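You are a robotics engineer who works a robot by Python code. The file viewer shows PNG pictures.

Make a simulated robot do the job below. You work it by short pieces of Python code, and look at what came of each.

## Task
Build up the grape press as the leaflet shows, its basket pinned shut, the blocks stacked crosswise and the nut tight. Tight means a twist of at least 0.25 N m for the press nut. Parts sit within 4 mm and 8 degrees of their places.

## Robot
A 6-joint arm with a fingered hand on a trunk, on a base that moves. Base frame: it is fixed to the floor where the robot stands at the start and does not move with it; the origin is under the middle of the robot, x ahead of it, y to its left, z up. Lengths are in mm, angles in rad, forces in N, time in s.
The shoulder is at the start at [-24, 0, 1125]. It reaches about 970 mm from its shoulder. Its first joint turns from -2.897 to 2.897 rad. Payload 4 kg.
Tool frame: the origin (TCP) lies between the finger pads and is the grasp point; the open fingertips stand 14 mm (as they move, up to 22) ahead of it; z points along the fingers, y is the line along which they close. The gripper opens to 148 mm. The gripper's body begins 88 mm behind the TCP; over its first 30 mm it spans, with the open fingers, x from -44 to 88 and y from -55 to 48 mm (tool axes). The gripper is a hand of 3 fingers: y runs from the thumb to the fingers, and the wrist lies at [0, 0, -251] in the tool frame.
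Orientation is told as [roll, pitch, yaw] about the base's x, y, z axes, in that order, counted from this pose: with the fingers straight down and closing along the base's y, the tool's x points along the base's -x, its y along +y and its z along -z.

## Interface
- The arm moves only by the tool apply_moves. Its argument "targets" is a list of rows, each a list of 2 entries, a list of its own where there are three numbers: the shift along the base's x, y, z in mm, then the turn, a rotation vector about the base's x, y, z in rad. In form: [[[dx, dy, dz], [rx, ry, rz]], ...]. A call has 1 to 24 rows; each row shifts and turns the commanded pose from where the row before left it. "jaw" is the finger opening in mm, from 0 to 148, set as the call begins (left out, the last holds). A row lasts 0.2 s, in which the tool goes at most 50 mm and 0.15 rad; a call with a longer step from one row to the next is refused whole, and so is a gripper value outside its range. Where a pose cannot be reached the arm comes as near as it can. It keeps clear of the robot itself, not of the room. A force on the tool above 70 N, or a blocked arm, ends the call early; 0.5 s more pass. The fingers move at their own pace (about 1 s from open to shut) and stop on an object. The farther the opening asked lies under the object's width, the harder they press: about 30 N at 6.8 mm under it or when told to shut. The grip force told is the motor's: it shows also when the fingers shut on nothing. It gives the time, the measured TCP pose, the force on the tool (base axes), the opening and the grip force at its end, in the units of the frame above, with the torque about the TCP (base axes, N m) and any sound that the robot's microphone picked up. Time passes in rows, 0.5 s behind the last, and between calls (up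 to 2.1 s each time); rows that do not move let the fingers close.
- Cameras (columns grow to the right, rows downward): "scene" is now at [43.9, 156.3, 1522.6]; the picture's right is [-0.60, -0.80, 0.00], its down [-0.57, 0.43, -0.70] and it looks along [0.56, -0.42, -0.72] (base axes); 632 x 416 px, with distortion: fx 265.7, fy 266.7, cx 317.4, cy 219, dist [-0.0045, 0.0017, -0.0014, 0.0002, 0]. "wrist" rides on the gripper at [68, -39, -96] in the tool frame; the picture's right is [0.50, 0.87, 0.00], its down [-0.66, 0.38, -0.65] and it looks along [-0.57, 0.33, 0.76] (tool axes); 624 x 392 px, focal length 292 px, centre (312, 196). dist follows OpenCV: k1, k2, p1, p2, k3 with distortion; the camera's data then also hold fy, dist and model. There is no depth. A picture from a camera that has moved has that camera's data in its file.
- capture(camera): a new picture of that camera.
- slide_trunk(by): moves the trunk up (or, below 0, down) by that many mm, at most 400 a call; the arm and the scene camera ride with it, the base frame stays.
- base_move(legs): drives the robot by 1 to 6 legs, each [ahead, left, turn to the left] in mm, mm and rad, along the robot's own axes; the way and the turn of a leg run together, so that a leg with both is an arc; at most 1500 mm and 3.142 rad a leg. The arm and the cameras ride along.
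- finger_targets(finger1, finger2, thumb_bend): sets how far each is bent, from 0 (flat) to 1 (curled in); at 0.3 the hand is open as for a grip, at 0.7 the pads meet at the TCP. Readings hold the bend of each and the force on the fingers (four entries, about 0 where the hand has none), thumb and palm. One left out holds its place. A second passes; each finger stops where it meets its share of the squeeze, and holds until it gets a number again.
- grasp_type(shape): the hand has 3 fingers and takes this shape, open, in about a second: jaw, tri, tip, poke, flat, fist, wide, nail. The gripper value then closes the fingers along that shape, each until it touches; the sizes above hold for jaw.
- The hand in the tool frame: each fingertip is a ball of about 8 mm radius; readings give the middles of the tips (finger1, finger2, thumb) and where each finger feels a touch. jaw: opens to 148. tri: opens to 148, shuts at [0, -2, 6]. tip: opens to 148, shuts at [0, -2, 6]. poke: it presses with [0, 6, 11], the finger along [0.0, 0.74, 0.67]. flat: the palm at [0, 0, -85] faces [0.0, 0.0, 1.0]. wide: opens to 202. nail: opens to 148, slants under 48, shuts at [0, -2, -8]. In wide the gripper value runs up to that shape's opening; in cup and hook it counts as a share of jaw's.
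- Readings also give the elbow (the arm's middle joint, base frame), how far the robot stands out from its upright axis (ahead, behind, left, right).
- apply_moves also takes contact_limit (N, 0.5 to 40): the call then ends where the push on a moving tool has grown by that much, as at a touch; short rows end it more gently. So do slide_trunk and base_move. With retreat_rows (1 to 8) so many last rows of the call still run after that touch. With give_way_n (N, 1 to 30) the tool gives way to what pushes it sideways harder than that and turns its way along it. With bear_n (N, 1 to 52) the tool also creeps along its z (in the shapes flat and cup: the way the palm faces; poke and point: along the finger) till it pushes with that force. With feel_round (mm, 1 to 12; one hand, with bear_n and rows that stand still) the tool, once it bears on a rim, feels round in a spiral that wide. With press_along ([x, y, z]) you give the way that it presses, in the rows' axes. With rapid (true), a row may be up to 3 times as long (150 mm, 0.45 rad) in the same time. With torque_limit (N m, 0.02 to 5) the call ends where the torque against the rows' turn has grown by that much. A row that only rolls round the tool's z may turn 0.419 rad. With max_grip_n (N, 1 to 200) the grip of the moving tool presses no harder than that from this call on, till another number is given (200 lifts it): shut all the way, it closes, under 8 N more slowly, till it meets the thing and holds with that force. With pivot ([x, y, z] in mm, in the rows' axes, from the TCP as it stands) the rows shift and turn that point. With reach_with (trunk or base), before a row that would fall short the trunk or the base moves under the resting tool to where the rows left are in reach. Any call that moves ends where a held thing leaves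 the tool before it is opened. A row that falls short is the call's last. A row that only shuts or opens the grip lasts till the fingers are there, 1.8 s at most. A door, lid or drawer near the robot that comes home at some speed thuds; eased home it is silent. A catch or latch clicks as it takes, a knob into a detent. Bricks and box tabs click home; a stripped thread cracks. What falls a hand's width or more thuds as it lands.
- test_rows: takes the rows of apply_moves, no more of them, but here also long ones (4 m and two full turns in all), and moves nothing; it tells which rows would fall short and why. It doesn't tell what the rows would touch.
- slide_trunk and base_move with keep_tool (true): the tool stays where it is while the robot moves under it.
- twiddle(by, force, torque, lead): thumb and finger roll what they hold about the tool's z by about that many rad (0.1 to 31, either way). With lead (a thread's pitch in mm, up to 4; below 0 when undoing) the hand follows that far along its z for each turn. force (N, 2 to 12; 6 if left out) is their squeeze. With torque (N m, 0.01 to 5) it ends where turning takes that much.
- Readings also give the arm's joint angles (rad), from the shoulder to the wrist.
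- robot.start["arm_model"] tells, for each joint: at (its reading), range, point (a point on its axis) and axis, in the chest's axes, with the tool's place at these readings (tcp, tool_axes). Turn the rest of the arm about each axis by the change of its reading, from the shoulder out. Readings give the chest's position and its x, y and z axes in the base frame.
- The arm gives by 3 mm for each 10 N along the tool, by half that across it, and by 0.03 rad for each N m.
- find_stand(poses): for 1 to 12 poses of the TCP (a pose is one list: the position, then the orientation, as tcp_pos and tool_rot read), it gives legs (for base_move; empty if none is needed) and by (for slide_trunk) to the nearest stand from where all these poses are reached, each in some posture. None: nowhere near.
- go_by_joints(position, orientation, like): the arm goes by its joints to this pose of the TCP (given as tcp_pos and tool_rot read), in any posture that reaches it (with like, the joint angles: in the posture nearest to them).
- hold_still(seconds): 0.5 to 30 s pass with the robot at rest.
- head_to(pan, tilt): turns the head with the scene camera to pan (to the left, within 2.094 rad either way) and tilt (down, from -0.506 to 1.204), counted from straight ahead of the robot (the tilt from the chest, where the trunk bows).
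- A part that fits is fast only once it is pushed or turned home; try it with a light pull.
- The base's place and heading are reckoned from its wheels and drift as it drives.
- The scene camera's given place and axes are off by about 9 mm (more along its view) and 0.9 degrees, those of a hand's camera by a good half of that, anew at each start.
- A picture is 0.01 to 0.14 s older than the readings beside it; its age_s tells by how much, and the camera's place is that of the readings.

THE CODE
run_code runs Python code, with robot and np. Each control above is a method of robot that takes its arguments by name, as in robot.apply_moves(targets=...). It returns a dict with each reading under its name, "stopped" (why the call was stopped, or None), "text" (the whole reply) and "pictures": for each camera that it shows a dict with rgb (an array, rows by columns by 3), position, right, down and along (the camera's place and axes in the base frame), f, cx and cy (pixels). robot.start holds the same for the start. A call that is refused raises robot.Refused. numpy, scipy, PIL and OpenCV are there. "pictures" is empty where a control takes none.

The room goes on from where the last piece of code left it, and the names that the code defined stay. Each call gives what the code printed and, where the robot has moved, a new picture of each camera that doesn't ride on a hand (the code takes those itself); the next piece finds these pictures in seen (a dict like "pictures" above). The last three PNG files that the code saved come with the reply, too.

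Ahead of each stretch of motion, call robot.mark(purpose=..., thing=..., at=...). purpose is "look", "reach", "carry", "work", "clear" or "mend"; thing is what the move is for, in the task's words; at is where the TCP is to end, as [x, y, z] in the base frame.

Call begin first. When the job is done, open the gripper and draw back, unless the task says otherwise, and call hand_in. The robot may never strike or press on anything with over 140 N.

Request:
begin()

```text
The code runs in /workdir/runs/start0.
time: 0.0
tcp_pos: [218.6, -267.5, 1142.2]
tool_rot: [0.0, 0.0, 0.0]
contact_force: [-0.4, 0.1, 0.2]
moment: [-0.02, -0.03, 0.02]
finger_gap: 148.2
finger_force: 0.1
shape: jaw
bend: [0.3, 0.3, 0.3]
finger forces: [0.0, 0.1, 0.0, 0.0, 0.0, 0.0]
fingertips: [[71.3, 41.2, 6.0], [-70.7, 40.6, 5.8], [-0.3, -81.4, 6.0]]
joint angles: [0.916, -0.103, 0.0, 2.016, 0.115, 1.15, -2.531]
elbow: [26.1, 0.2, 1500.8]
trunk travel left (down, up): [-275.0, 42.0]
robot x, y, heading: [-2.4, 1.2, -0.0]
stands out: [301.0, 278.0, 360.0, 359.0]
chest position: [-53.9, 0.0, 1128.3]
chest axes: [[0.9912, 0.0, -0.1322], [0.0, 1.0, 0.0], [0.1322, 0.0, 0.9912]]
head pan, tilt: [-0.642, 0.801]
at 0 s; pictures: scene
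```

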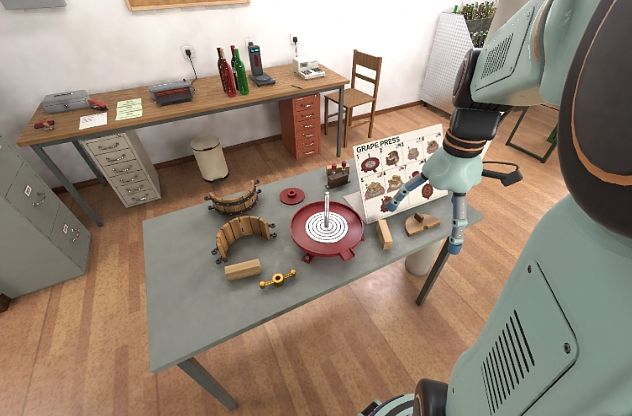

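```python
import cv2, json
from PIL import Image
print(robot.start.keys())
print(robot.start['text'])
print(robot.start['arm_model'])
p=robot.start['pictures']['scene']
print({k:v for k,v in p.items() if k!='rgb'})
def save(rgb,name,box=None,s=3):
    im=Image.fromarray(rgb)
    if box: im=im.crop(box)
    im=im.resize((int(im.width*s),int(im.height*s)),Image.LANCZOS); im.save(name)
save(p['rgb'],'a.png',(180,110,480,310),5)
w=robot.capture(camera='wrist')
print(w.keys())
w=w['pictures']['wrist']
print({k:v for k,v in w.items() if k!='rgb'})
save(w['rgb'],'b.png',None,2)
```

```text
dict_keys(['stopped', 'text', 'time', 'tcp_pos', 'tool_rot', 'contact_force', 'moment', 'finger_gap', 'finger_force', 'shape', 'bend', 'finger forces', 'fingertips', 'joint angles', 'elbow', 'trunk travel left (down, up)', 'robot x, y, heading', 'stands out', 'chest position', 'chest axes', 'head pan, tilt', 'pictures', 'arm_model'])
time: 0.0
tcp_pos: [218.6, -267.5, 1142.2]
tool_rot: [0.0, 0.0, 0.0]
contact_force: [-0.4, 0.1, 0.2]
moment: [-0.02, -0.03, 0.02]
finger_gap: 148.2
finger_force: 0.1
shape: jaw
bend: [0.3, 0.3, 0.3]
finger forces: [0.0, 0.1, 0.0, 0.0, 0.0, 0.0]
fingertips: [[71.3, 41.2, 6.0], [-70.7, 40.6, 5.8], [-0.3, -81.4, 6.0]]
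joint angles: [0.916, -0.103, 0.0, 2.016, 0.115, 1.15, -2.531]
elbow: [26.1, 0.2, 1500.8]
trunk travel left (down, up): [-275.0, 42.0]
robot x, y, heading: [-2.4, 1.2, -0.0]
stands out: [301.0, 278.0, 360.0, 359.0]
chest position: [-53.9, 0.0, 1128.3]
chest axes: [[0.9912, 0.0, -0.1322], [0.0, 1.0, 0.0], [0.1322, 0.0, 0.9912]]
head pan, tilt: [-0.642, 0.801]
{'at': [0.917, -0.1035, 0.0, 2.01638, 0.11537, 1.15, -2.5309], 'range': [[-2.86234, 2.86234], [-1.46608, 2.05949], [0.0, 0.0], [0.03491, 2.56563], [-2.86234, 2.86234], [-2.00713, 2.00713], [-3.00197, 3.00197]], 'point': [[30.0, 0.0, -167.5], [30.0, 0.0, 0.0], [22.9, 9.2, 111.7], [29.5, 0.7, 376.3], [100.6, -92.2, 375.0], [235.3, -267.9, 296.2], [244.5, -267.9, 226.8]], 'axis': [[0.0, 0.0, -1.0], [0.7938, 0.6082, 0.0], [0.0, 0.0, 0.0], [0.7938, 0.6082, 0.0], [0.5729, -0.7478, -0.3355], [0.812, 0.5735, 0.1085], [0.1325, -0.0001, -0.9912]], 'slides': [False, False, False, False, False, False, False], 'tcp': [268.5, -267.9, 47.7], 'tool_axes': [[-0.9912, 0.0, -0.1325], [0.0, 1.0, -0.0001], [0.1325, -0.0001, -0.9912]]}
{'position': array([  43.9,  156.3, 1522.6]), 'right': array([-0.5995, -0.8004,  0.    ]), 'down': array([-0.5745,  0.4303, -0.6963]), 'along': array([ 0.5573, -0.4174, -0.7177]), 'f': 265.7, 'cx': 317.4, 'cy': 219.0, 'fy': 266.7, 'dist': array([-0.0045,  0.0017, -0.0014,  0.0002,  0.    ]), 'model': 'radial', 'age_s': 0.031}
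dict_keys(['stopped', 'text', 'taken', 'pictures'])
{'position': array([ 150.3, -308.2, 1237.8]), 'right': array([-0.5002,  0.8659, -0.    ]), 'down': array([0.6547, 0.3783, 0.6544]), 'along': array([ 0.5666,  0.3273, -0.7561]), 'f': 292.0, 'cx': 312.0, 'cy': 196.0, 'age_s': 0.024}
at 0 s; pictures: a.png, b.png
```

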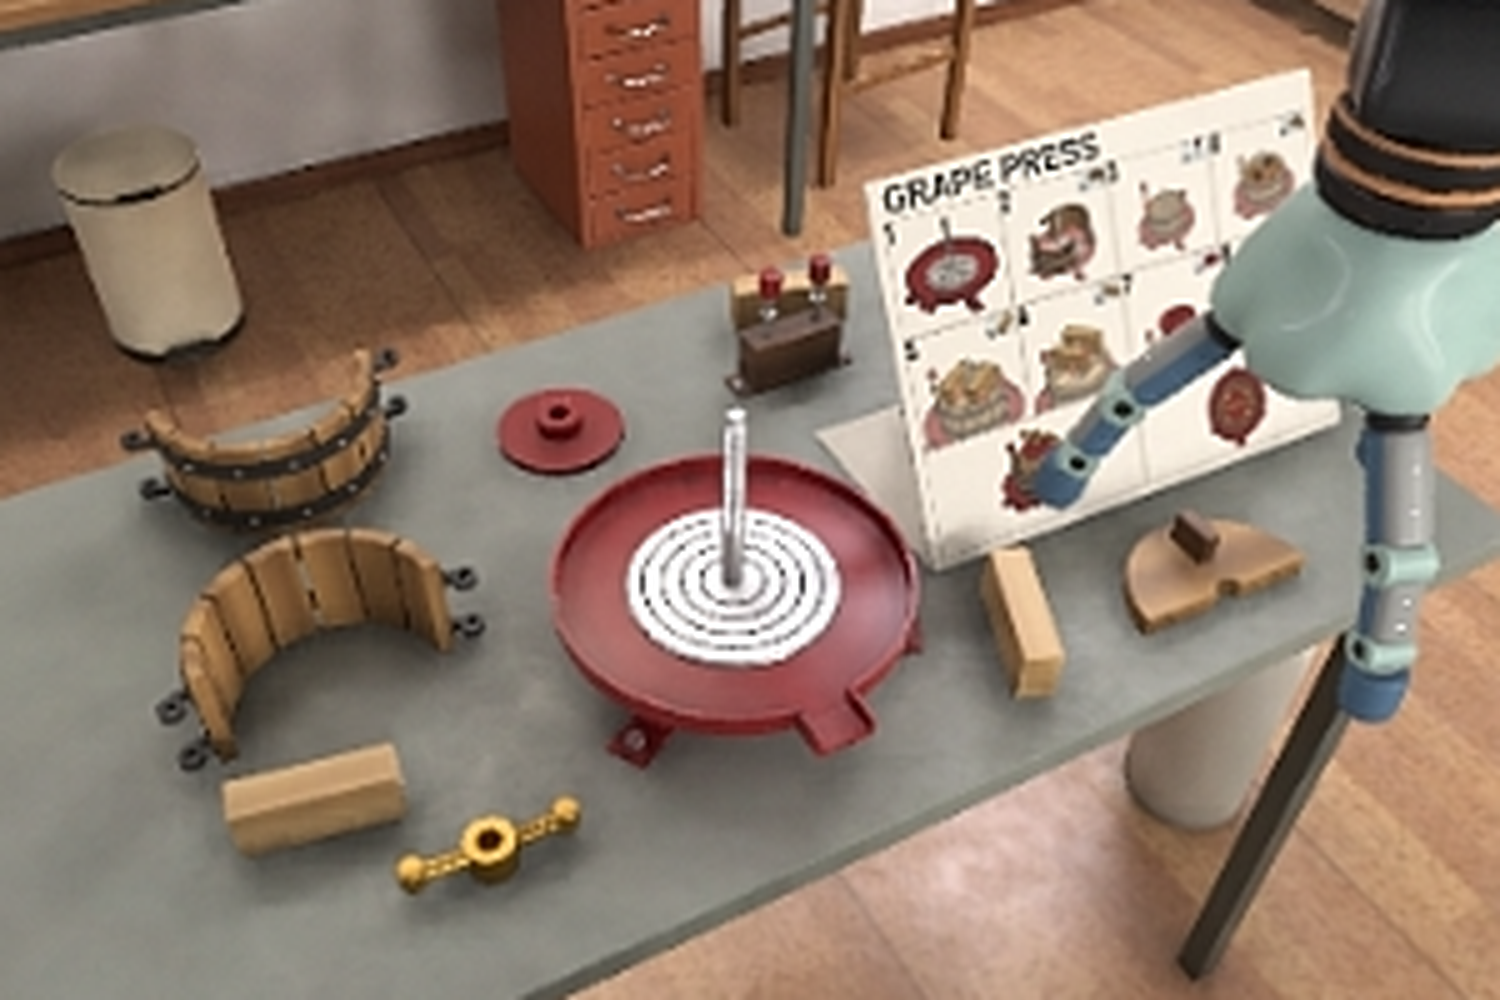

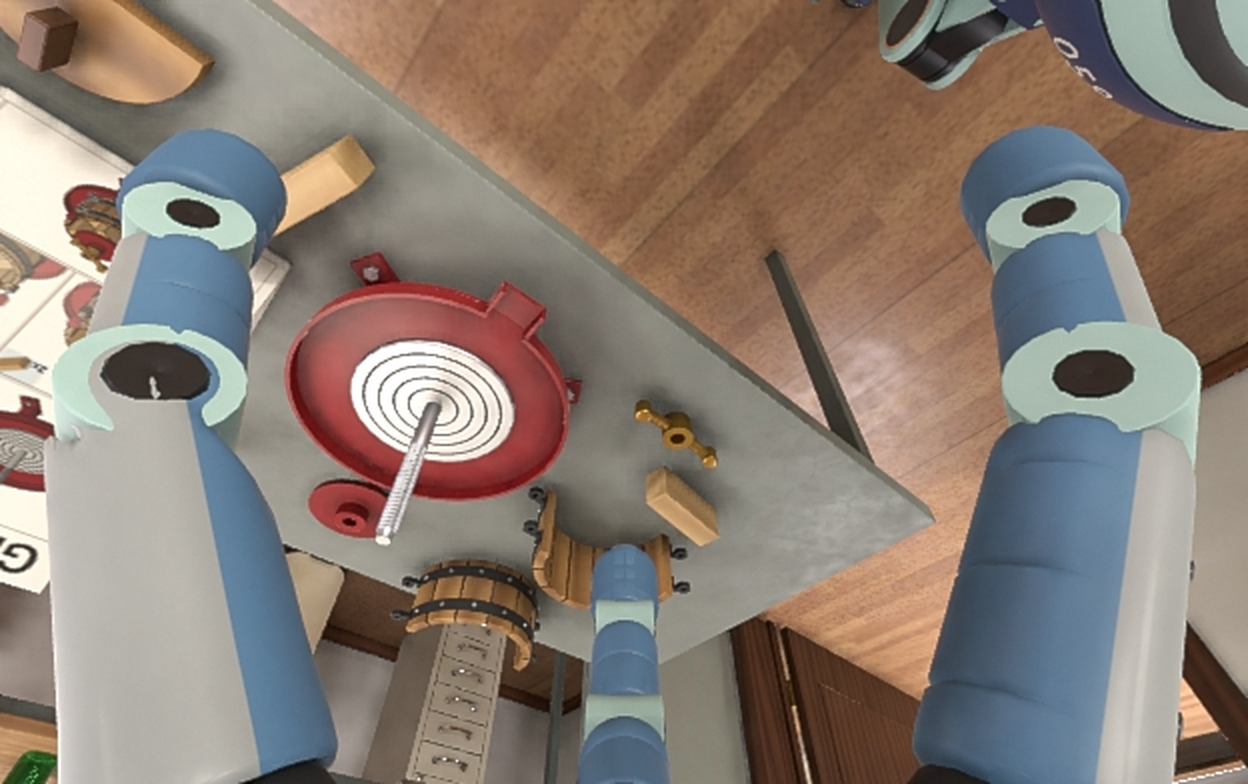

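```python
from scipy.spatial.transform import Rotation as Rot
from scipy.optimize import least_squares
np.set_printoptions(precision=1,suppress=True,linewidth=150)
def Kof(p):
    K=np.array([[p['f'],0,p['cx']],[0,p.get('fy',p['f']),p['cy']],[0,0,1.]])
    d=np.array(p.get('dist',np.zeros(5)),float)
    return K,d
def Rof(p):
    M=np.array([p['right'],p['down'],p['along']],float)
    U,_,V=np.linalg.svd(M); return U@V
def ray(p,u,v):
    K,d=Kof(p)
    x=cv2.undistortPoints(np.array([[[u,v]]],float),K,d)[0,0]
    r=Rof(p).T@np.array([x[0],x[1],1]); return np.array(p['position'],float),r/np.linalg.norm(r)
def onz(p,u,v,z):
    o,r=ray(p,u,v); return o+r*(z-o[2])/r[2]
def proj(p,X):
    K,d=Kof(p); X=np.atleast_2d(X).astype(float)
    c=(X-np.array(p['position']))@Rof(p).T
    return cv2.projectPoints(c,np.zeros(3),np.zeros(3),K,d)[0][:,0]
def tri(*obs):
    A=np.zeros((3,3));b=np.zeros(3);rs=[]
    for p,u,v in obs:
        o,r=ray(p,u,v);M=np.eye(3)-np.outer(r,r);A+=M;b+=M@o;rs.append((o,M))
    X=np.linalg.solve(A,b)
    return X,[round(float(np.linalg.norm(M@(X-o))),1) for o,M in rs]
S0=robot.start['pictures']['scene'];W0=w
def sa(x,y): return (S0,180+x/5-0.5,110+y/5-0.5)
def wa(x,y): return (W0,x/2-.5,y/2-.5)
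for n,a,b in [('spindle top',(736,412),(383,540)),('spindle foot',(734,582),(433,405)),('nut',(489,833),(678,438)),('ballL',(411,870),(710,460)),('ballR',(565,812),(642,409)),('plate hole',(558,412),(350,521)),('foot bolt',(636,741),(571,396)),('half board corner',(1142,630),(212,62))]:
    print(n,*tri(sa(*a),wa(*b)))
print('corner',*tri((S0,152,372),wa(933,520)))
```

```text
spindle top [ 569.4 -275.7  963.4] [9.5, 9.5]
spindle foot [ 568.6 -275.5  803.8] [12.5, 12.5]
nut [510.8 -24.  774. ] [12.1, 12.1]
ballL [521.4  29.1 771.6] [14.5, 14.5]
ballR [501.  -76.  763.6] [12.5, 12.5]
plate hole [ 847.4 -300.3  770.4] [14.6, 14.6]
foot bolt [ 522.7 -150.   761.5] [14.0, 14.0]
half board corner [ 374.7 -518.6  754.9] [10.0, 10.0]
corner [488.2 388.2 737.6] [20.7, 20.7]
at 0 s; pictures: none, as the robot has not moved
```

```python
for n,a in [('leaf BL',(935,568)),('leaf BR',(1340,425)),('stand back',(816,434)),('pin holder',(790,380)),('half1',(280,500)),('half2',(320,620)),('block1',(315,830)),('block2',(1025,640)),('halfboard',(1210,580)),('edge1',(530,1000)),('edge2',(1500,545)),('back',(0,497))]:
    print(n,onz(*sa(*a),745))
for uv in [(152,372),(143,221),(484,217)]: print(onz(S0,*uv,745))
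ims=[robot.capture(camera='scene')['pictures']['scene']['rgb'].astype(float) for i in range(6)]
m=np.mean(ims,0).astype(np.uint8)
save(m,'a.png',(345,115,460,230),10)
save(m,'b.png',(195,150,365,300),8)
```

```text
leaf BL [ 511.1 -440.1  745. ]
leaf BR [ 419.9 -853.1  745. ]
stand back [ 692.3 -469.8  745. ]
pin holder [ 764.5 -499.9  745. ]
half1 [899.5 -52.2 745. ]
half2 [756.8 -19.9 745. ]
block1 [587.   66.3 745. ]
block2 [ 415.3 -442.2  745. ]
halfboard [ 370.  -606.2  745. ]
edge1 [397.5  13.9 745. ]
edge2 [ 252.1 -827.4  745. ]
back [1045.   136.5  745. ]
[461.  386.5 745. ]
[1061.8  277.2  745. ]
[ 245.7 -850.3  745. ]
at 0 s; pictures: a.png, b.png
```

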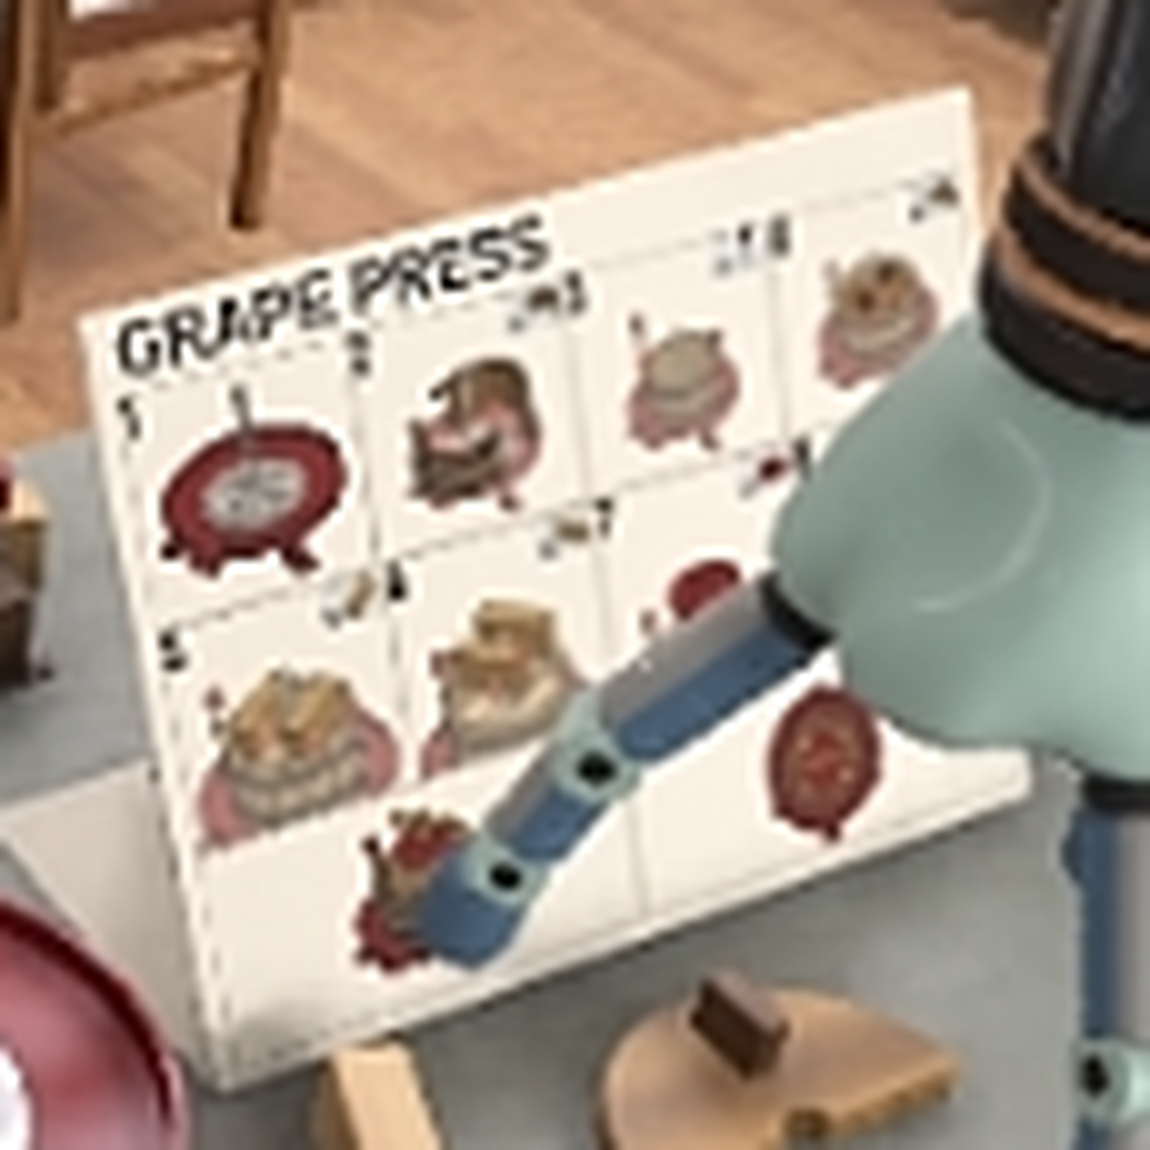

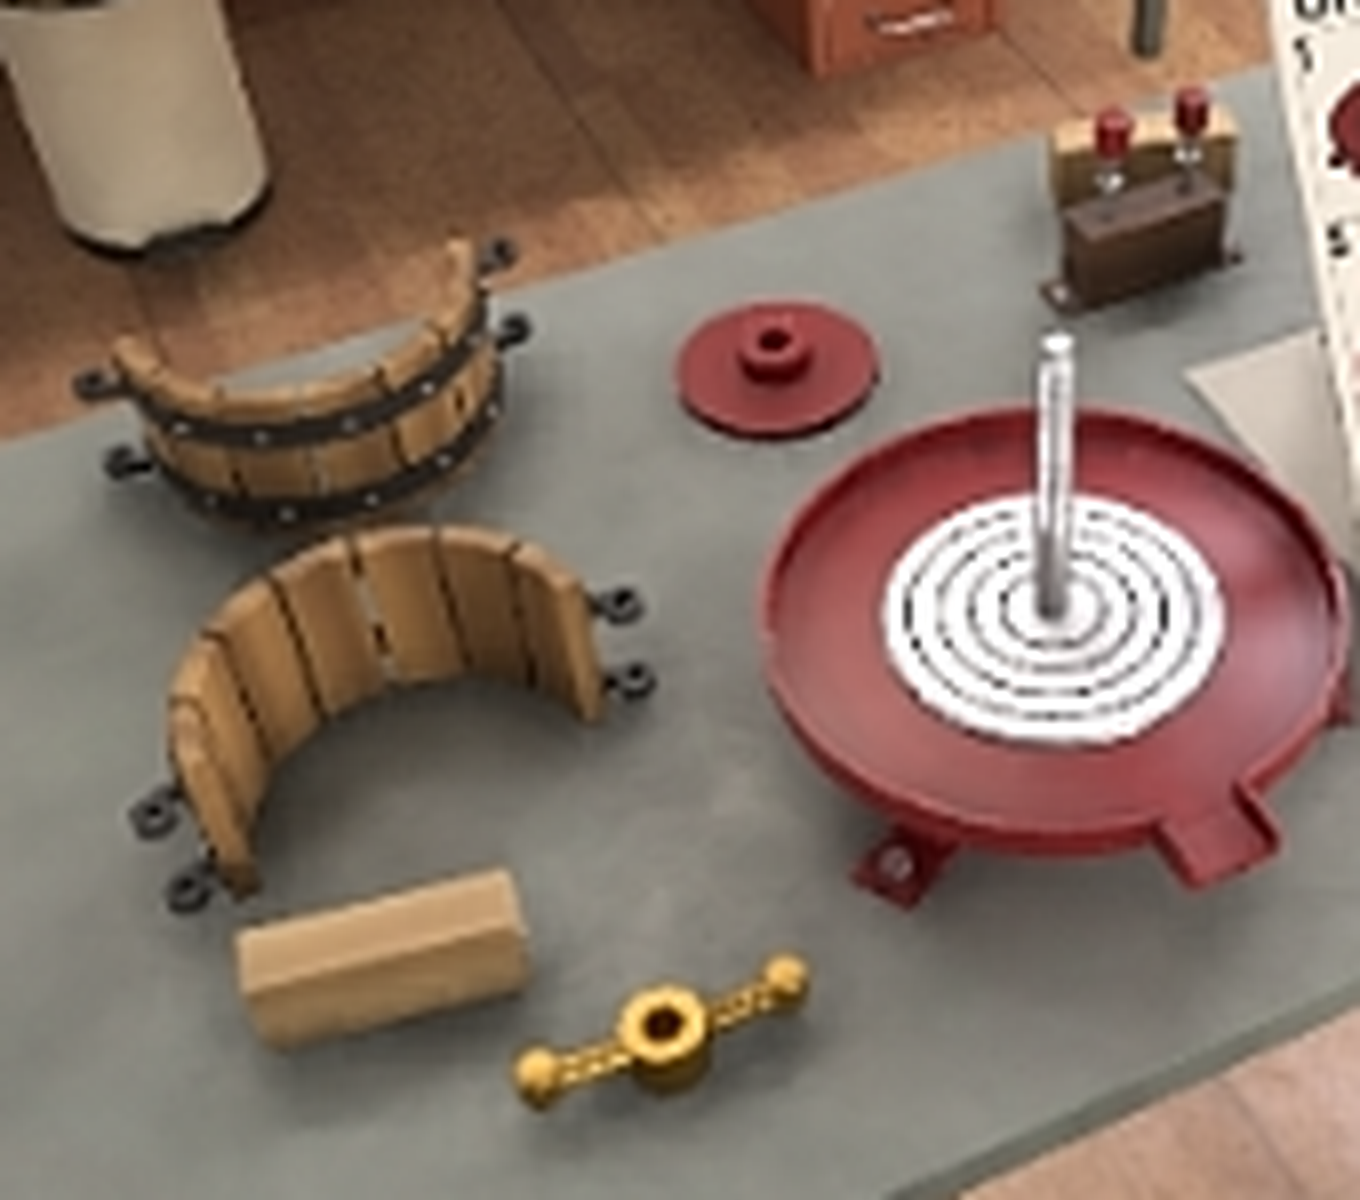

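```python
R0=np.diag([-1.,1,-1])
def RT(rpy): return Rot.from_euler('xyz',rpy).as_matrix()@R0
def RPY(R): return Rot.from_matrix(R@R0).as_euler('xyz')
def Rz(a): return Rot.from_rotvec([0,0,a]).as_matrix()
def Rv(v): return Rot.from_rotvec(v).as_matrix()
last=dict(robot.start)
def cur(): return np.array(last['tcp_pos'],float),RT(last['tool_rot'])
BL=onz(S0,366.5,223.2,745);BR=onz(S0,447.5,194,745);e=(BR-BL)/np.linalg.norm(BR-BL)
def f(x):
    n=np.array([-e[1],e[0],0]);up=n*np.sin(x[0])+np.array([0,0,1])*np.cos(x[0])
    return (proj(S0,[BL+up*x[1],BR+up*x[1]])-[[352.5,146.5],[441.2,123.5]]).ravel()
s=least_squares(f,[0.3,300]);print(s.x,s.fun,BL,BR,e*100)
n=np.array([-e[1],e[0],0]);up=n*np.sin(s.x[0])+np.array([0,0,1])*np.cos(s.x[0])
LC=(BL+BR)/2+up*s.x[1]/2; print(LC,BL+up*s.x[1],BR+up*s.x[1],np.degrees(s.x[0]))
CAMP=RT([0,0,0]).T@(W0['position']-np.array(robot.start['tcp_pos'])); CAMR=Rof(W0)@RT([0,0,0])
print(CAMP,CAMR*100)
for P in [[900,-52,830],[757,-20,830],[765,-500,850],[370,-606,780],[569,-275,1000],[569,-275,830],[510,-24,780]]:
    r=robot.find_stand(poses=[P+[0,0,-1.5]]) if False else robot.find_stand(poses=[P+[0,0,-1.5]])
    print(P,r['text'])
```

```text
[  0.6 304. ] [-0.  -0.1  0.   0.1] [ 510.7 -439.7  745. ] [ 421.9 -856.   745. ] [-20.8 -97.8   0. ]
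[ 544.9 -664.6  874. ] [ 667.8 -473.2 1003. ] [ 579.1 -889.5 1003. ] 31.90830669727489
[ 68.3 -40.7 -95.6] [[ 50.   86.6   0. ]
 [-65.5  37.8 -65.4]
 [-56.7  32.7  75.6]]
[900, -52, 830] legs: [[375.0, 0.0, 0.0]]
by: -200.0
[757, -20, 830] legs: [[225.0, 0.0, 0.0]]
by: 0.0
[765, -500, 850] legs: [[300.0, -225.0, 0.0]]
by: 0.0
[370, -606, 780] legs: [[75.0, -150.0, 0.0]]
by: 0.0
[569, -275, 1000] legs: [[75.0, -75.0, 0.0]]
by: 0.0
[569, -275, 830] legs: [[75.0, -75.0, 0.0]]
by: 0.0
[510, -24, 780] legs: []
by: 0.0
at 0 s; pictures: scene
```

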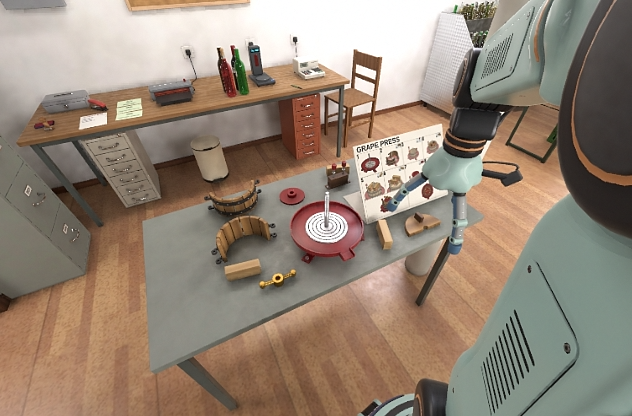

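```python
def rowto(P,R,frm=None):
    p0,r0=frm or cur()
    return [list(map(float,np.array(P)-p0)),list(map(float,Rot.from_matrix(R@r0.T).as_rotvec()))]
for x in [600,660,700,740,780,820,860,900]:
    r=robot.test_rows(targets=[rowto([x,0,830],RT([0,0,-0.8]))]);print(x,r['text'])
AM=robot.start['arm_model']
def fk(q,st=None):
    st=st or last
    R=np.eye(3);t=np.zeros(3);pts=[]
    for i in range(7):
        a=np.array(AM['axis'][i]);pt=np.array(AM['point'][i]);pts.append(R@pt+t)
        if np.linalg.norm(a)<.1: continue
        Ri=Rv(a/np.linalg.norm(a)*(q[i]-AM['at'][i]))
        t=R@(pt-Ri@pt)+t;R=R@Ri
    C=np.array(st['chest axes']).T;c=np.array(st['chest position'])
    return C@(R@np.array(AM['tcp'])+t)+c, C@R@np.array(AM['tool_axes']).T,[C@p+c for p in pts]
print(fk(last['joint angles']))
```

```text
600 every row is in reach
fingertips at the last pose, as now bent (base frame): [[580.0, 79.0, 823.0], [679.0, -23.0, 823.0], [541.0, -58.0, 823.0]]
660 every row is in reach
fingertips at the last pose, as now bent (base frame): [[640.0, 79.0, 823.0], [739.0, -23.0, 823.0], [601.0, -58.0, 823.0]]
700 every row is in reach
fingertips at the last pose, as now bent (base frame): [[680.0, 79.0, 823.0], [779.0, -23.0, 823.0], [641.0, -58.0, 823.0]]
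740 would fall short: row 1 (row 1: the arm is stretched; short by 52.0 mm and 0.052 rad; no clear posture reaches the last pose from here; it does with the base 100.0 mm ahead and 0.0 to the left; it does with the tool turned by [0.0, -0.524, 0.0] rad about the base axes; with reach_with the robot looks for a place from which the rows are in reach)
fingertips at the last pose, as now bent (base frame): [[720.0, 79.0, 823.0], [819.0, -23.0, 823.0], [681.0, -58.0, 823.0]]
780 would fall short: row 1 (row 1: the arm is stretched; short by 100.0 mm and 0.105 rad; no clear posture reaches the last pose from here; it does with the base 200.0 mm ahead and 0.0 to the left; with reach_with the robot looks for a place from which the rows are in reach)
fingertips at the last pose, as now bent (base frame): [[760.0, 79.0, 823.0], [859.0, -23.0, 823.0], [721.0, -58.0, 823.0]]
820 would fall short: row 1 (row 1: the arm is stretched; short by 147.0 mm and 0.157 rad; no clear posture reaches the last pose from here; it does with the base 200.0 mm ahead and 0.0 to the left; with reach_with the robot looks for a place from which the rows are in reach)
fingertips at the last pose, as now bent (base frame): [[800.0, 79.0, 823.0], [899.0, -23.0, 823.0], [761.0, -58.0, 823.0]]
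860 would fall short: row 1 (row 1: the arm is stretched; short by 195.0 mm and 0.192 rad; no clear posture reaches the last pose from here; it does with the base 300.0 mm ahead and 0.0 to the left; with reach_with the robot looks for a place from which the rows are in reach)
fingertips at the last pose, as now bent (base frame): [[840.0, 79.0, 823.0], [939.0, -23.0, 823.0], [801.0, -58.0, 823.0]]
900 would fall short: row 1 (row 1: the arm is stretched; short by 240.0 mm and 0.227 rad; no clear posture reaches the last pose from here; it does with the base 300.0 mm ahead and 0.0 to the left; with reach_with the robot looks for a place from which the rows are in reach)
fingertips at the last pose, as now bent (base frame): [[880.0, 79.0, 823.0], [979.0, -23.0, 823.0], [841.0, -58.0, 823.0]]
(array([ 218.8, -267.8, 1140. ]), array([[-1., -0., -0.],
       [-0.,  1., -0.],
       [ 0., -0., -1.]]), [array([-46.3,   0. , 958.3]), array([ -24.2,    0. , 1124.3]), array([ -16.4,    9.1, 1236. ]), array([  25.2,    0.6, 1497.4]), array([  95.6,  -92.3, 1486.7]), array([ 218.9, -267.8, 1390.7]), array([ 218.8, -267.8, 1320.7])])
at 0 s; pictures: scene
```

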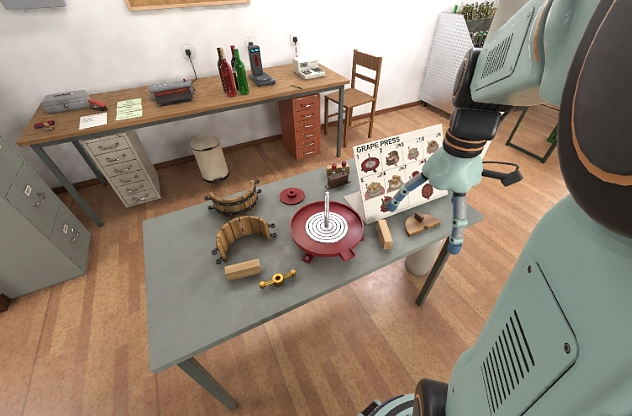

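```python
for uv in [(567,196),(530,250),(500,300),(470,350),(448,385),(430,379),(414,395),(400,395),(360,410)]:
    o,r=ray(S0,*uv)
    print(uv,[ (o+r*(y-o[1])/r[1]).round() for y in (60,0,-60)], onz(S0,*uv,730))
save(m,'a.png',(330,180,632,416),4)
save(W0['rgb'],'b.png',(400,0,624,100),5)
for uv in [(440,25),(470,43),(520,10),(560,55),(600,64)]:
    print(uv,[onz(W0,*uv,z) for z in (100,300,500,700)])
```

```text
(567, 196) [array([  47.,   60., 1470.]), array([  49.,    0., 1437.]), array([  51.,  -60., 1405.])] [   94.5 -1297.    730. ]
(530, 250) [array([  45.,   60., 1446.]), array([  45.,    0., 1399.]), array([  46.,  -60., 1351.])] [  53.  -843.6  730. ]
(500, 300) [array([  40.,   60., 1416.]), array([  38.,    0., 1349.]), array([  36.,  -60., 1282.])] [  17.4 -557.2  730. ]
(470, 350) [array([  34.,   60., 1369.]), array([  27.,    0., 1274.]), array([  21.,  -60., 1178.])] [  -9.5 -341.1  730. ]
(448, 385) [array([  27.,   60., 1318.]), array([  16.,    0., 1191.]), array([   5.,  -60., 1063.])] [ -23.3 -216.8  730. ]
(430, 379) [array([  35.,   60., 1303.]), array([  30.,    0., 1166.]), array([  25.,  -60., 1029.])] [  13.4 -190.9  730. ]
(414, 395) [array([  34.,   60., 1255.]), array([  28.,    0., 1088.]), array([ 22., -60., 921.])] [  15.4 -128.6  730. ]
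(400, 395) [array([  41.,   60., 1225.]), array([  40.,    0., 1040.]), array([ 38., -60., 854.])] [  36.8 -100.2  730. ]
(360, 410) [array([  63.,   60., 1026.]), array([ 75.,   0., 717.]), array([ 87., -60., 408.])] [ 74.7   2.5 730. ]
(440, 25) [array([114.3, 176.5, 100. ]), array([120.6,  91.3, 300. ]), array([127. ,   6.1, 500. ]), array([133.3, -79.1, 700. ])]
(470, 43) [array([101.6, 310.5, 100. ]), array([110.1, 201.8, 300. ]), array([118.7,  93. , 500. ]), array([127.3, -15.7, 700. ])]
(520, 10) [array([-50.2, 373.9, 100. ]), array([-15., 254., 300.]), array([ 20.3, 134.1, 500. ]), array([ 55.5,  14.2, 700. ])]
(560, 55) [array([-34.7, 625.8, 100. ]), array([ -2.2, 461.6, 300. ]), array([ 30.3, 297.4, 500. ]), array([ 62.8, 133.3, 700. ])]
(600, 64) [array([-90.6, 784.6, 100. ]), array([-48.2, 592.5, 300. ]), array([ -5.9, 400.4, 500. ]), array([ 36.4, 208.3, 700. ])]
at 0 s; pictures: a.png, b.png
```

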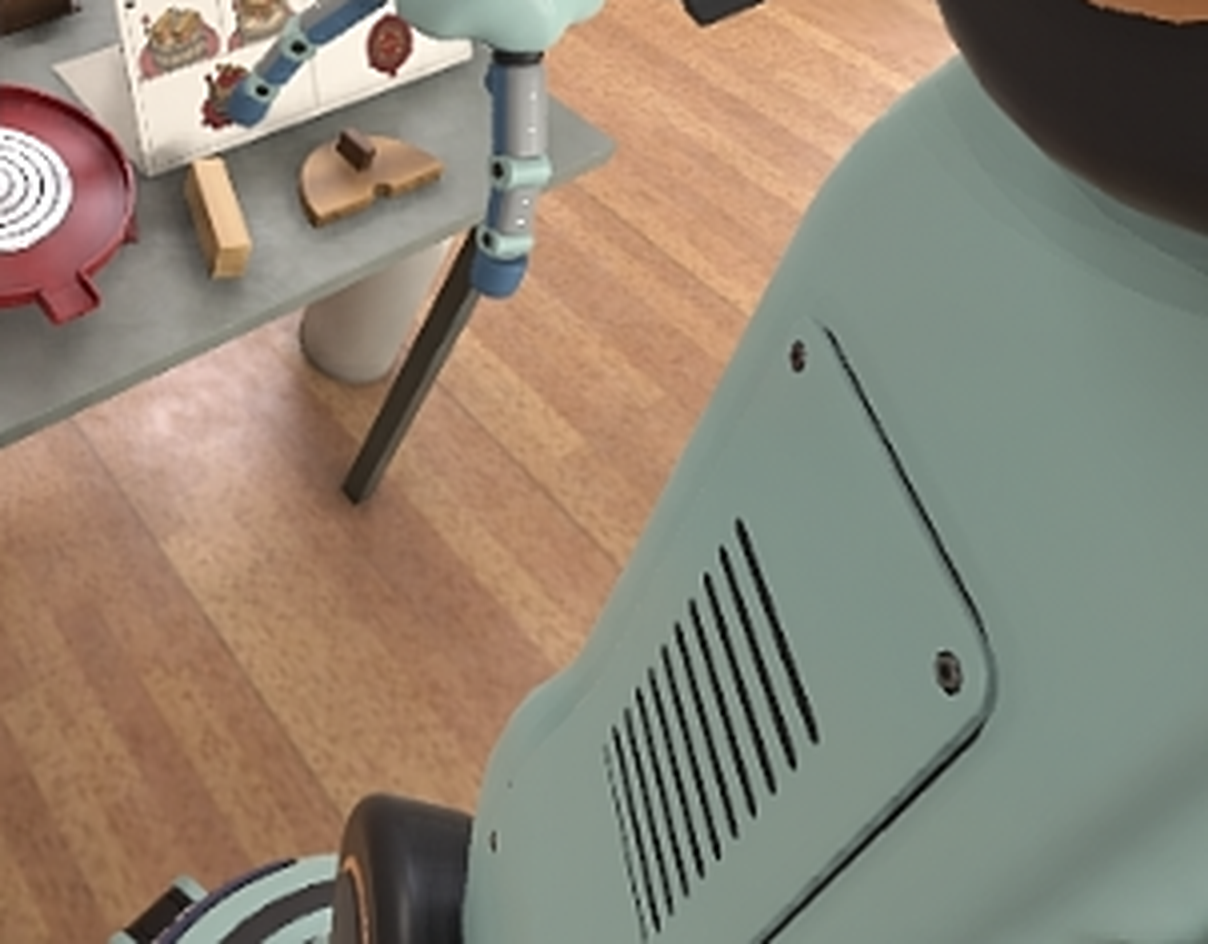

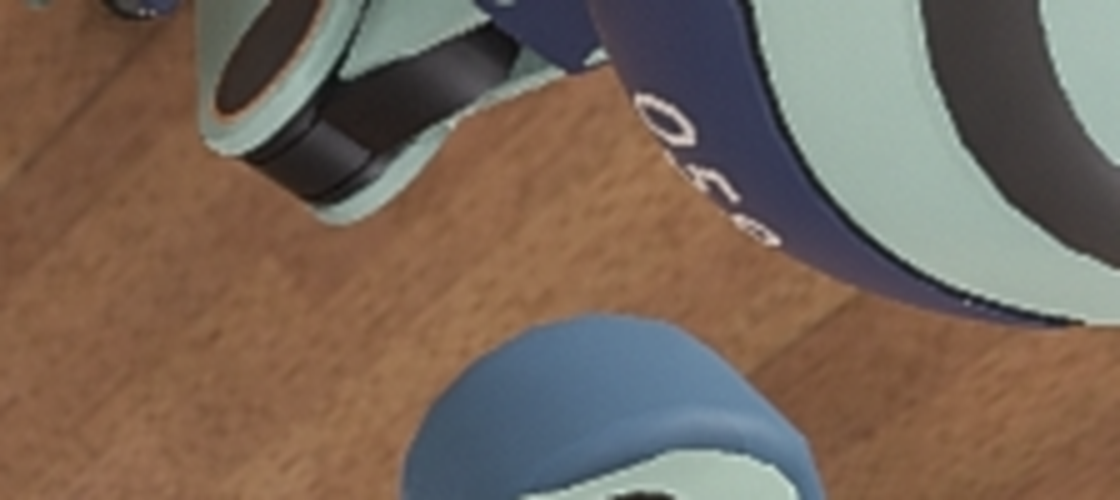

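```python
def sb(x,y): return (S0,195+x/8-0.5,150+y/8-0.5)
th=-0.172
def NL(P): return (Rz(-th)@np.array(P))
for n,a,z in [('half1 mid top',(310,395),830),('half2 mid top',(330,545),830),('pin1',(1113,125),850),('pin2',(1191,103),850),('plate',(772,342),772),('block3',(1145,130),790),('nut',(663,1020),775),('block1',(380,930),790)]:
    P=onz(*sb(*a),z);print(n,P,NL(P))
print('bin',NL(onz(S0,419,266,0)),'legR',NL(onz(S0,419,305,0)),'legL',NL(onz(S0,234,408,0)))
print(NL([461,386,0]),NL([246,-850,0]),NL([488,388,0]))
```

```text
half1 mid top [866.9 -48.  830. ] [862.3 101.1 830. ]
half2 mid top [765.9 -11.9 830. ] [756.6 119.3 830. ]
pin1 [ 785.8 -488.3  850. ] [ 857.8 -346.6  850. ]
pin2 [ 776.2 -536.2  850. ] [ 856.5 -395.5  850. ]
plate [ 825.2 -285.1  772. ] [ 861.8 -139.7  772. ]
block3 [ 836.6 -557.7  790. ] [ 919.7 -406.3  790. ]
nut [493.3 -18.3 775. ] [489.1  66.4 775. ]
block1 [590.5  56.5 790. ] [572.1 156.7 790. ]
bin [ 621.2 -924.1    0. ] legR [ 403.9 -729.7    0. ] legL [402.6 408.8   0. ]
[388.1 459.2   0. ] [ 387.9 -795.4    0. ] [414.4 465.8   0. ]
at 0 s; pictures: none, as the robot has not moved
```

```python
def upd(r,show=True):
    global last
    last=dict(last);last.update({k:v for k,v in r.items() if k!='pictures'})
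    if show:
        print('t',r.get('time'),'stop',r.get('stopped'),'| pos',r.get('tcp_pos'),'rot',r.get('tool_rot'),'F',r.get('contact_force'),'M',r.get('moment'),'gap',r.get('finger_gap'),'ff',r.get('finger_force'),'q',r.get('joint angles'))
        ex=[l for l in r['text'].split('\n') if not any(l.startswith(k+':') for k in ['time','tcp_pos','tool_rot','contact_force','moment','finger_gap','finger_force','shape','bend','finger forces','fingertips','joint angles','elbow','trunk travel left (down, up)','robot x, y, heading','stands out','chest position','chest axes','head pan, tilt'])]
        if ex: print('   ',ex)
    return r
robot.mark(purpose='reach',thing='basket half',at=[405,-494,1142])
r=upd(robot.base_move(legs=[[251,-172,-0.172]]))
print(r['text'])
robot.mark(purpose='look',thing='press parts on the table',at=r['tcp_pos'])
r=upd(robot.head_to(pan=-0.5,tilt=0.85))
PICS={}
def cap(cam,name=None,n=1):
    ps=[robot.capture(camera=cam)['pictures'][cam] for i in range(n)]
    p=dict(ps[-1]);p['rgb']=np.mean([q['rgb'] for q in ps],0).round().astype(np.uint8)
    p['tcp']=cur();p['state']={k:last[k] for k in ['robot x, y, heading','head pan, tilt','fingertips','joint angles','chest position']}
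    if name: PICS[name]=p
    return p
S1=cap('scene','S1',4);W1=cap('wrist','W1',4)
save(S1['rgb'],'a.png',None,2.5);save(W1['rgb'],'b.png',None,2.5)
```

```text
t 2.2 stop None | pos [406.1, -492.8, 1142.3] rot [0.0, -0.002, -0.166] F [0.3, -0.7, 0.5] M [-0.02, 0.0, 0.02] gap 148.2 ff 0.1 q [0.916, -0.103, 0.0, 2.016, 0.115, 1.15, -2.531]
time: 2.2
tcp_pos: [406.1, -492.8, 1142.3]
tool_rot: [0.0, -0.002, -0.166]
contact_force: [0.3, -0.7, 0.5]
moment: [-0.02, 0.0, 0.02]
finger_gap: 148.2
finger_force: 0.1
shape: jaw
bend: [0.3, 0.3, 0.3]
finger forces: [0.0, 0.1, 0.0, 0.0, 0.1, 0.0]
fingertips: [[71.3, 41.2, 6.0], [-70.7, 40.6, 5.8], [-0.3, -81.4, 6.0]]
joint angles: [0.916, -0.103, 0.0, 2.016, 0.115, 1.15, -2.531]
elbow: [259.8, -196.7, 1498.1]
trunk travel left (down, up): [-275.0, 42.0]
robot x, y, heading: [234.1, -193.2, -0.167]
stands out: [300.0, 278.0, 361.0, 358.0]
chest position: [181.6, -183.9, 1129.7]
chest axes: [[0.9778, -0.163, -0.1316], [0.1644, 0.9864, -0.0006], [0.1299, -0.0211, 0.9913]]
head pan, tilt: [-0.642, 0.801]
t 3.3 stop None | pos [406.8, -492.9, 1140.7] rot [0.0, 0.0, -0.166] F [0.2, 0.1, -0.5] M [0.0, 0.01, 0.0] gap 148.2 ff 0.0 q [0.916, -0.103, 0.0, 2.016, 0.115, 1.15, -2.531]
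at 3 s; pictures: scene, a.png, b.png
```

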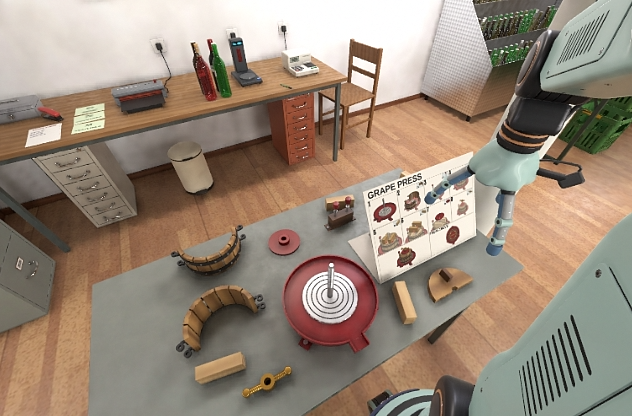

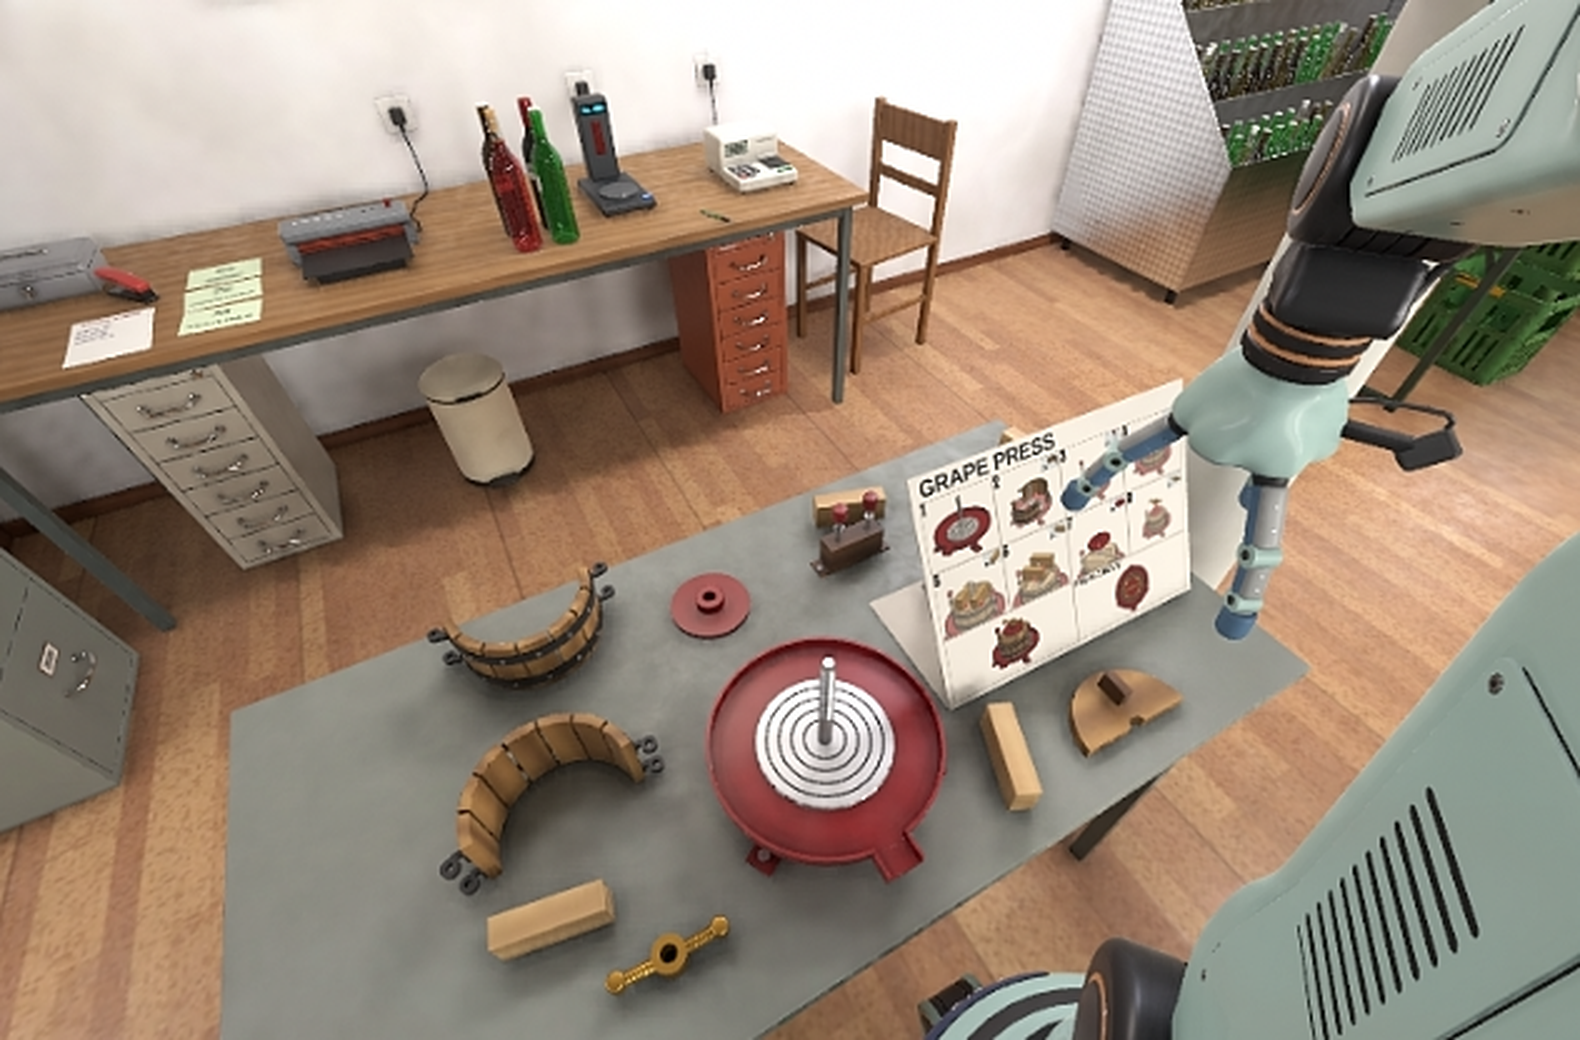

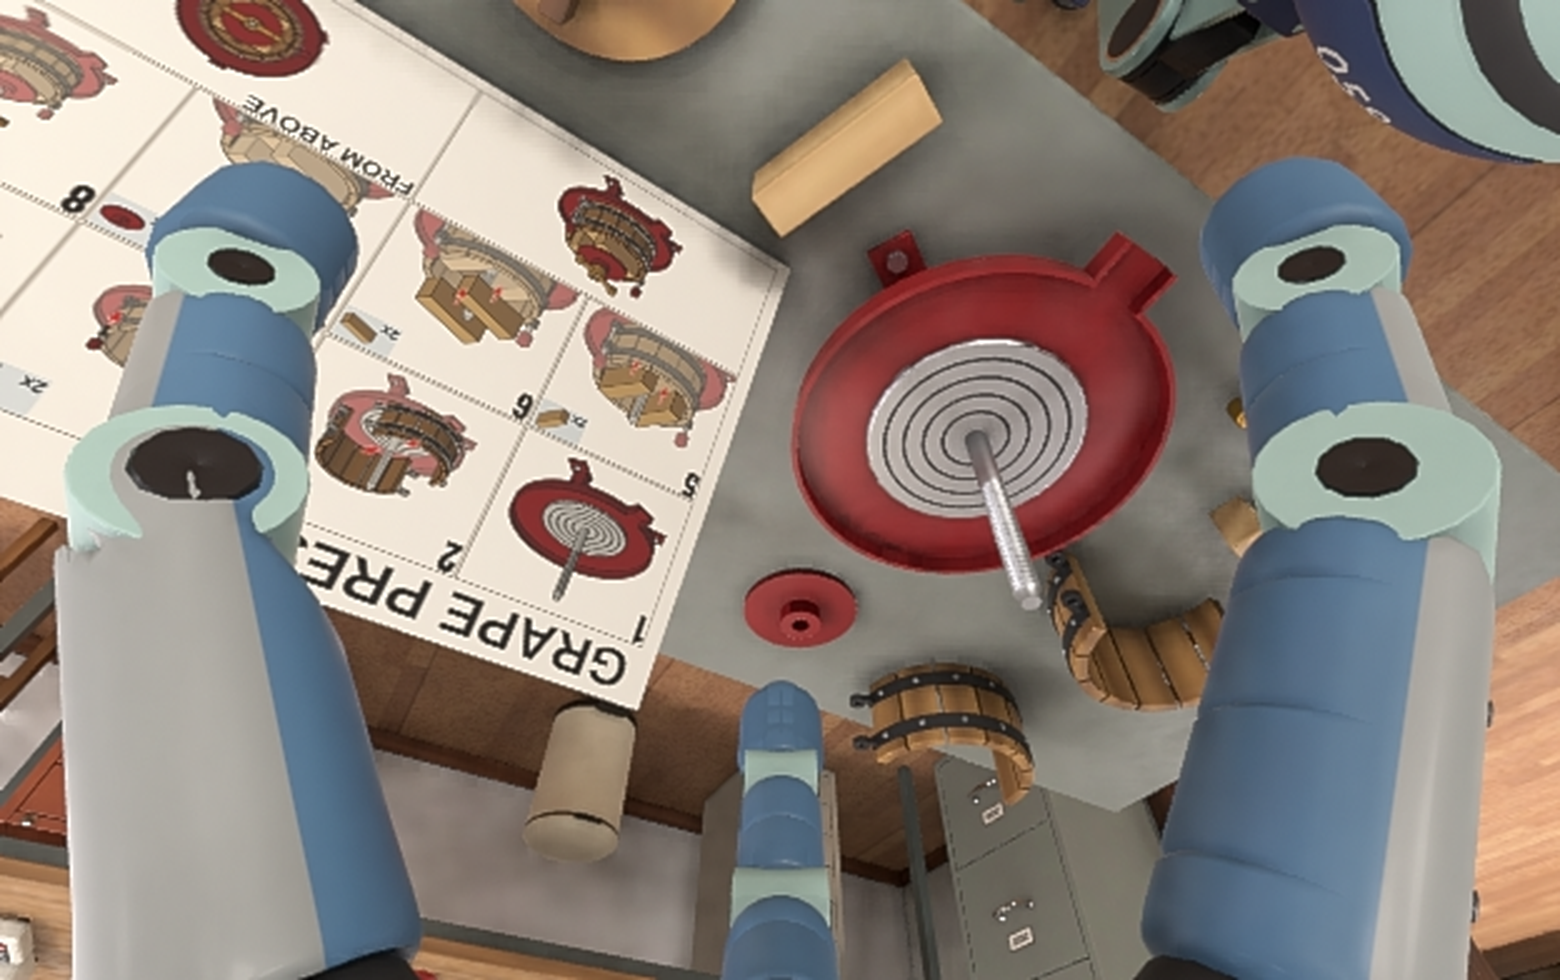

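```python
from scipy.spatial.transform import Slerp, RotationSpline
from scipy.interpolate import CubicSpline, PchipInterpolator
def path_rows(wps,vmax=45,wmax=0.135,frm=None,ease=True,blend=0):
    # wps: list of (P,R); piecewise linear, rounded corners, eased at the end
    p0,r0=frm or cur()
    Ps=[np.array(p0,float)];Rs=[r0]
    for P,R in wps:
        Ps.append(np.array(P,float));Rs.append(Rs[-1] if R is None else R)
    dense_p=[Ps[0]];dense_r=[Rot.from_matrix(Rs[0])]
    for i in range(1,len(Ps)):
        rv=Rot.from_matrix(Rs[i]@Rs[i-1].T).as_rotvec()
        c=max(np.linalg.norm(Ps[i]-Ps[i-1])/vmax,np.linalg.norm(rv)/wmax)
        n=max(1,int(np.ceil(c*20)))
        for k in range(1,n+1):
            dense_p.append(Ps[i-1]+(Ps[i]-Ps[i-1])*k/n);dense_r.append(Rot.from_rotvec(rv*k/n)*Rot.from_matrix(Rs[i-1]))
    dp=np.array(dense_p);N=len(dp)-1
    if blend:
        out=dp.copy()
        for i in range(N+1):
            h=min(blend,i,N-i); out[i]=dp[i-h:i+h+1].mean(0)
        dp=out
    n=max(1,int(np.ceil(N/20)))
    if ease and n>=2:
        wts=np.r_[0.5,np.ones(n-1),0.6,0.3] if n>=3 else np.r_[0.6,1,0.6]
    else: wts=np.ones(n)
    s=np.r_[0,np.cumsum(wts)]/wts.sum()*N
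    def at(x):
        i=min(int(x),N-1);f=x-i
        return dp[i]*(1-f)+dp[i+1]*f, Rot.from_rotvec((dense_r[i+1]*dense_r[i].inv()).as_rotvec()*f)*dense_r[i]
    pts=[at(x) for x in s]
    return [[list(map(float,b[0]-a[0])),list(map(float,(b[1]*a[1].inv()).as_rotvec()))] for a,b in zip(pts[:-1],pts[1:])]
def run_rows(rows,show=True,**kw):
    for i in range(0,len(rows),24):
        r=robot.apply_moves(targets=rows[i:i+24],**kw)
        upd(r,show and (i+24>=len(rows) or r['stopped']))
        if r['stopped']: break
    return r
def test(wps,frm=None):
    rows=[];f=frm or cur()
    for P,R in wps:
        R=f[1] if R is None else R
        rows.append(rowto(P,R,f));f=(np.array(P,float),R)
    t=robot.test_rows(targets=rows)['text'].split('\n')[0];return t
def go(wps,vmax=45,wmax=0.135,blend=0,ease=True,**kw):
    t=test(wps)
    if 'every row' not in t: print('NOT MOVED:',t);return None
    return run_rows(path_rows(wps,vmax,wmax,ease=ease,blend=blend),**kw)
CAMP=np.array([68,-39,-96.])
def camfor(P,R):
    M=CAMR@R.T
    return dict(position=np.array(P)+R@CAMP,right=M[0],down=M[1],along=M[2],f=292.,cx=312.,cy=196.)
az=np.arctan2(n[1],n[0]) if False else np.radians(-12)
Rl=Rz(az)@Rv([0,-np.radians(20),0])@Rz(-np.radians(30))@R0
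c=camfor([0,0,0],Rl);o,d=ray(c,312,135)
P=LC-d*290-c['position'];print(P,RPY(Rl)*57.3,d*100)
print(proj(camfor(P,Rl),[BL,BR,BL+up*304,BR+up*304]))
nrm=np.cross(e,up);print(nrm, [(P+Rl@np.array(t)-LC)@nrm for t in last['fingertips']])
print(test([(P,Rl)]))
```

```text
[ 434.7 -641.4 1000.6] [ 10.3 -17.2 -43.6] [ 73.9 -15.7 -65.5]
[[536.8 -26.7]
 [ 87.2 -27.2]
 [525.2 288.8]
 [ 98.4 288.7]]
[-0.8  0.2  0.5] [np.float64(183.1943281314178), np.float64(107.63987752308896), np.float64(182.69713380697075)]
every row is in reach
at 3 s; pictures: scene
```

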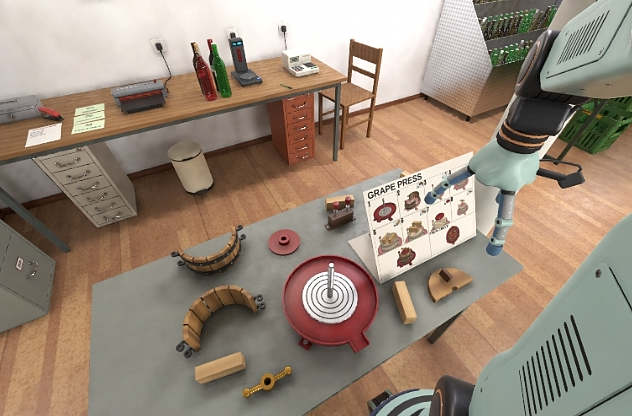

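```python
o,d=ray(c,312,150);P=LC-d*320-c['position']
print(proj(camfor(P,Rl),[BL,BR,BL+up*304,BR+up*304]))
robot.mark(purpose='look',thing='leaflet',at=list(map(float,P)))
go([(P,Rl)])
W2=cap('wrist','W2',6);S2=cap('scene','S2',4)
im=np.ascontiguousarray(W2['rgb'][::-1,::-1])
save(im,'a.png',(90,80,534,392),3.5)
```

```text
[[513.3   5.5]
 [110.7   5.1]
 [504.  288.2]
 [119.7 288.1]]
t 5.3 stop None | pos [402.5, -634.9, 1008.0] rot [0.18, -0.302, -0.76] F [0.1, 0.5, 0.2] M [0.02, 0.01, -0.03] gap 148.2 ff 0.0 q [1.197, 0.316, 0.0, 1.99, 0.674, 0.752, -2.681]
    ["joints allow a turn about the tool's z of: [5.585, -0.349]"]
at 5 s; pictures: scene, a.png
```

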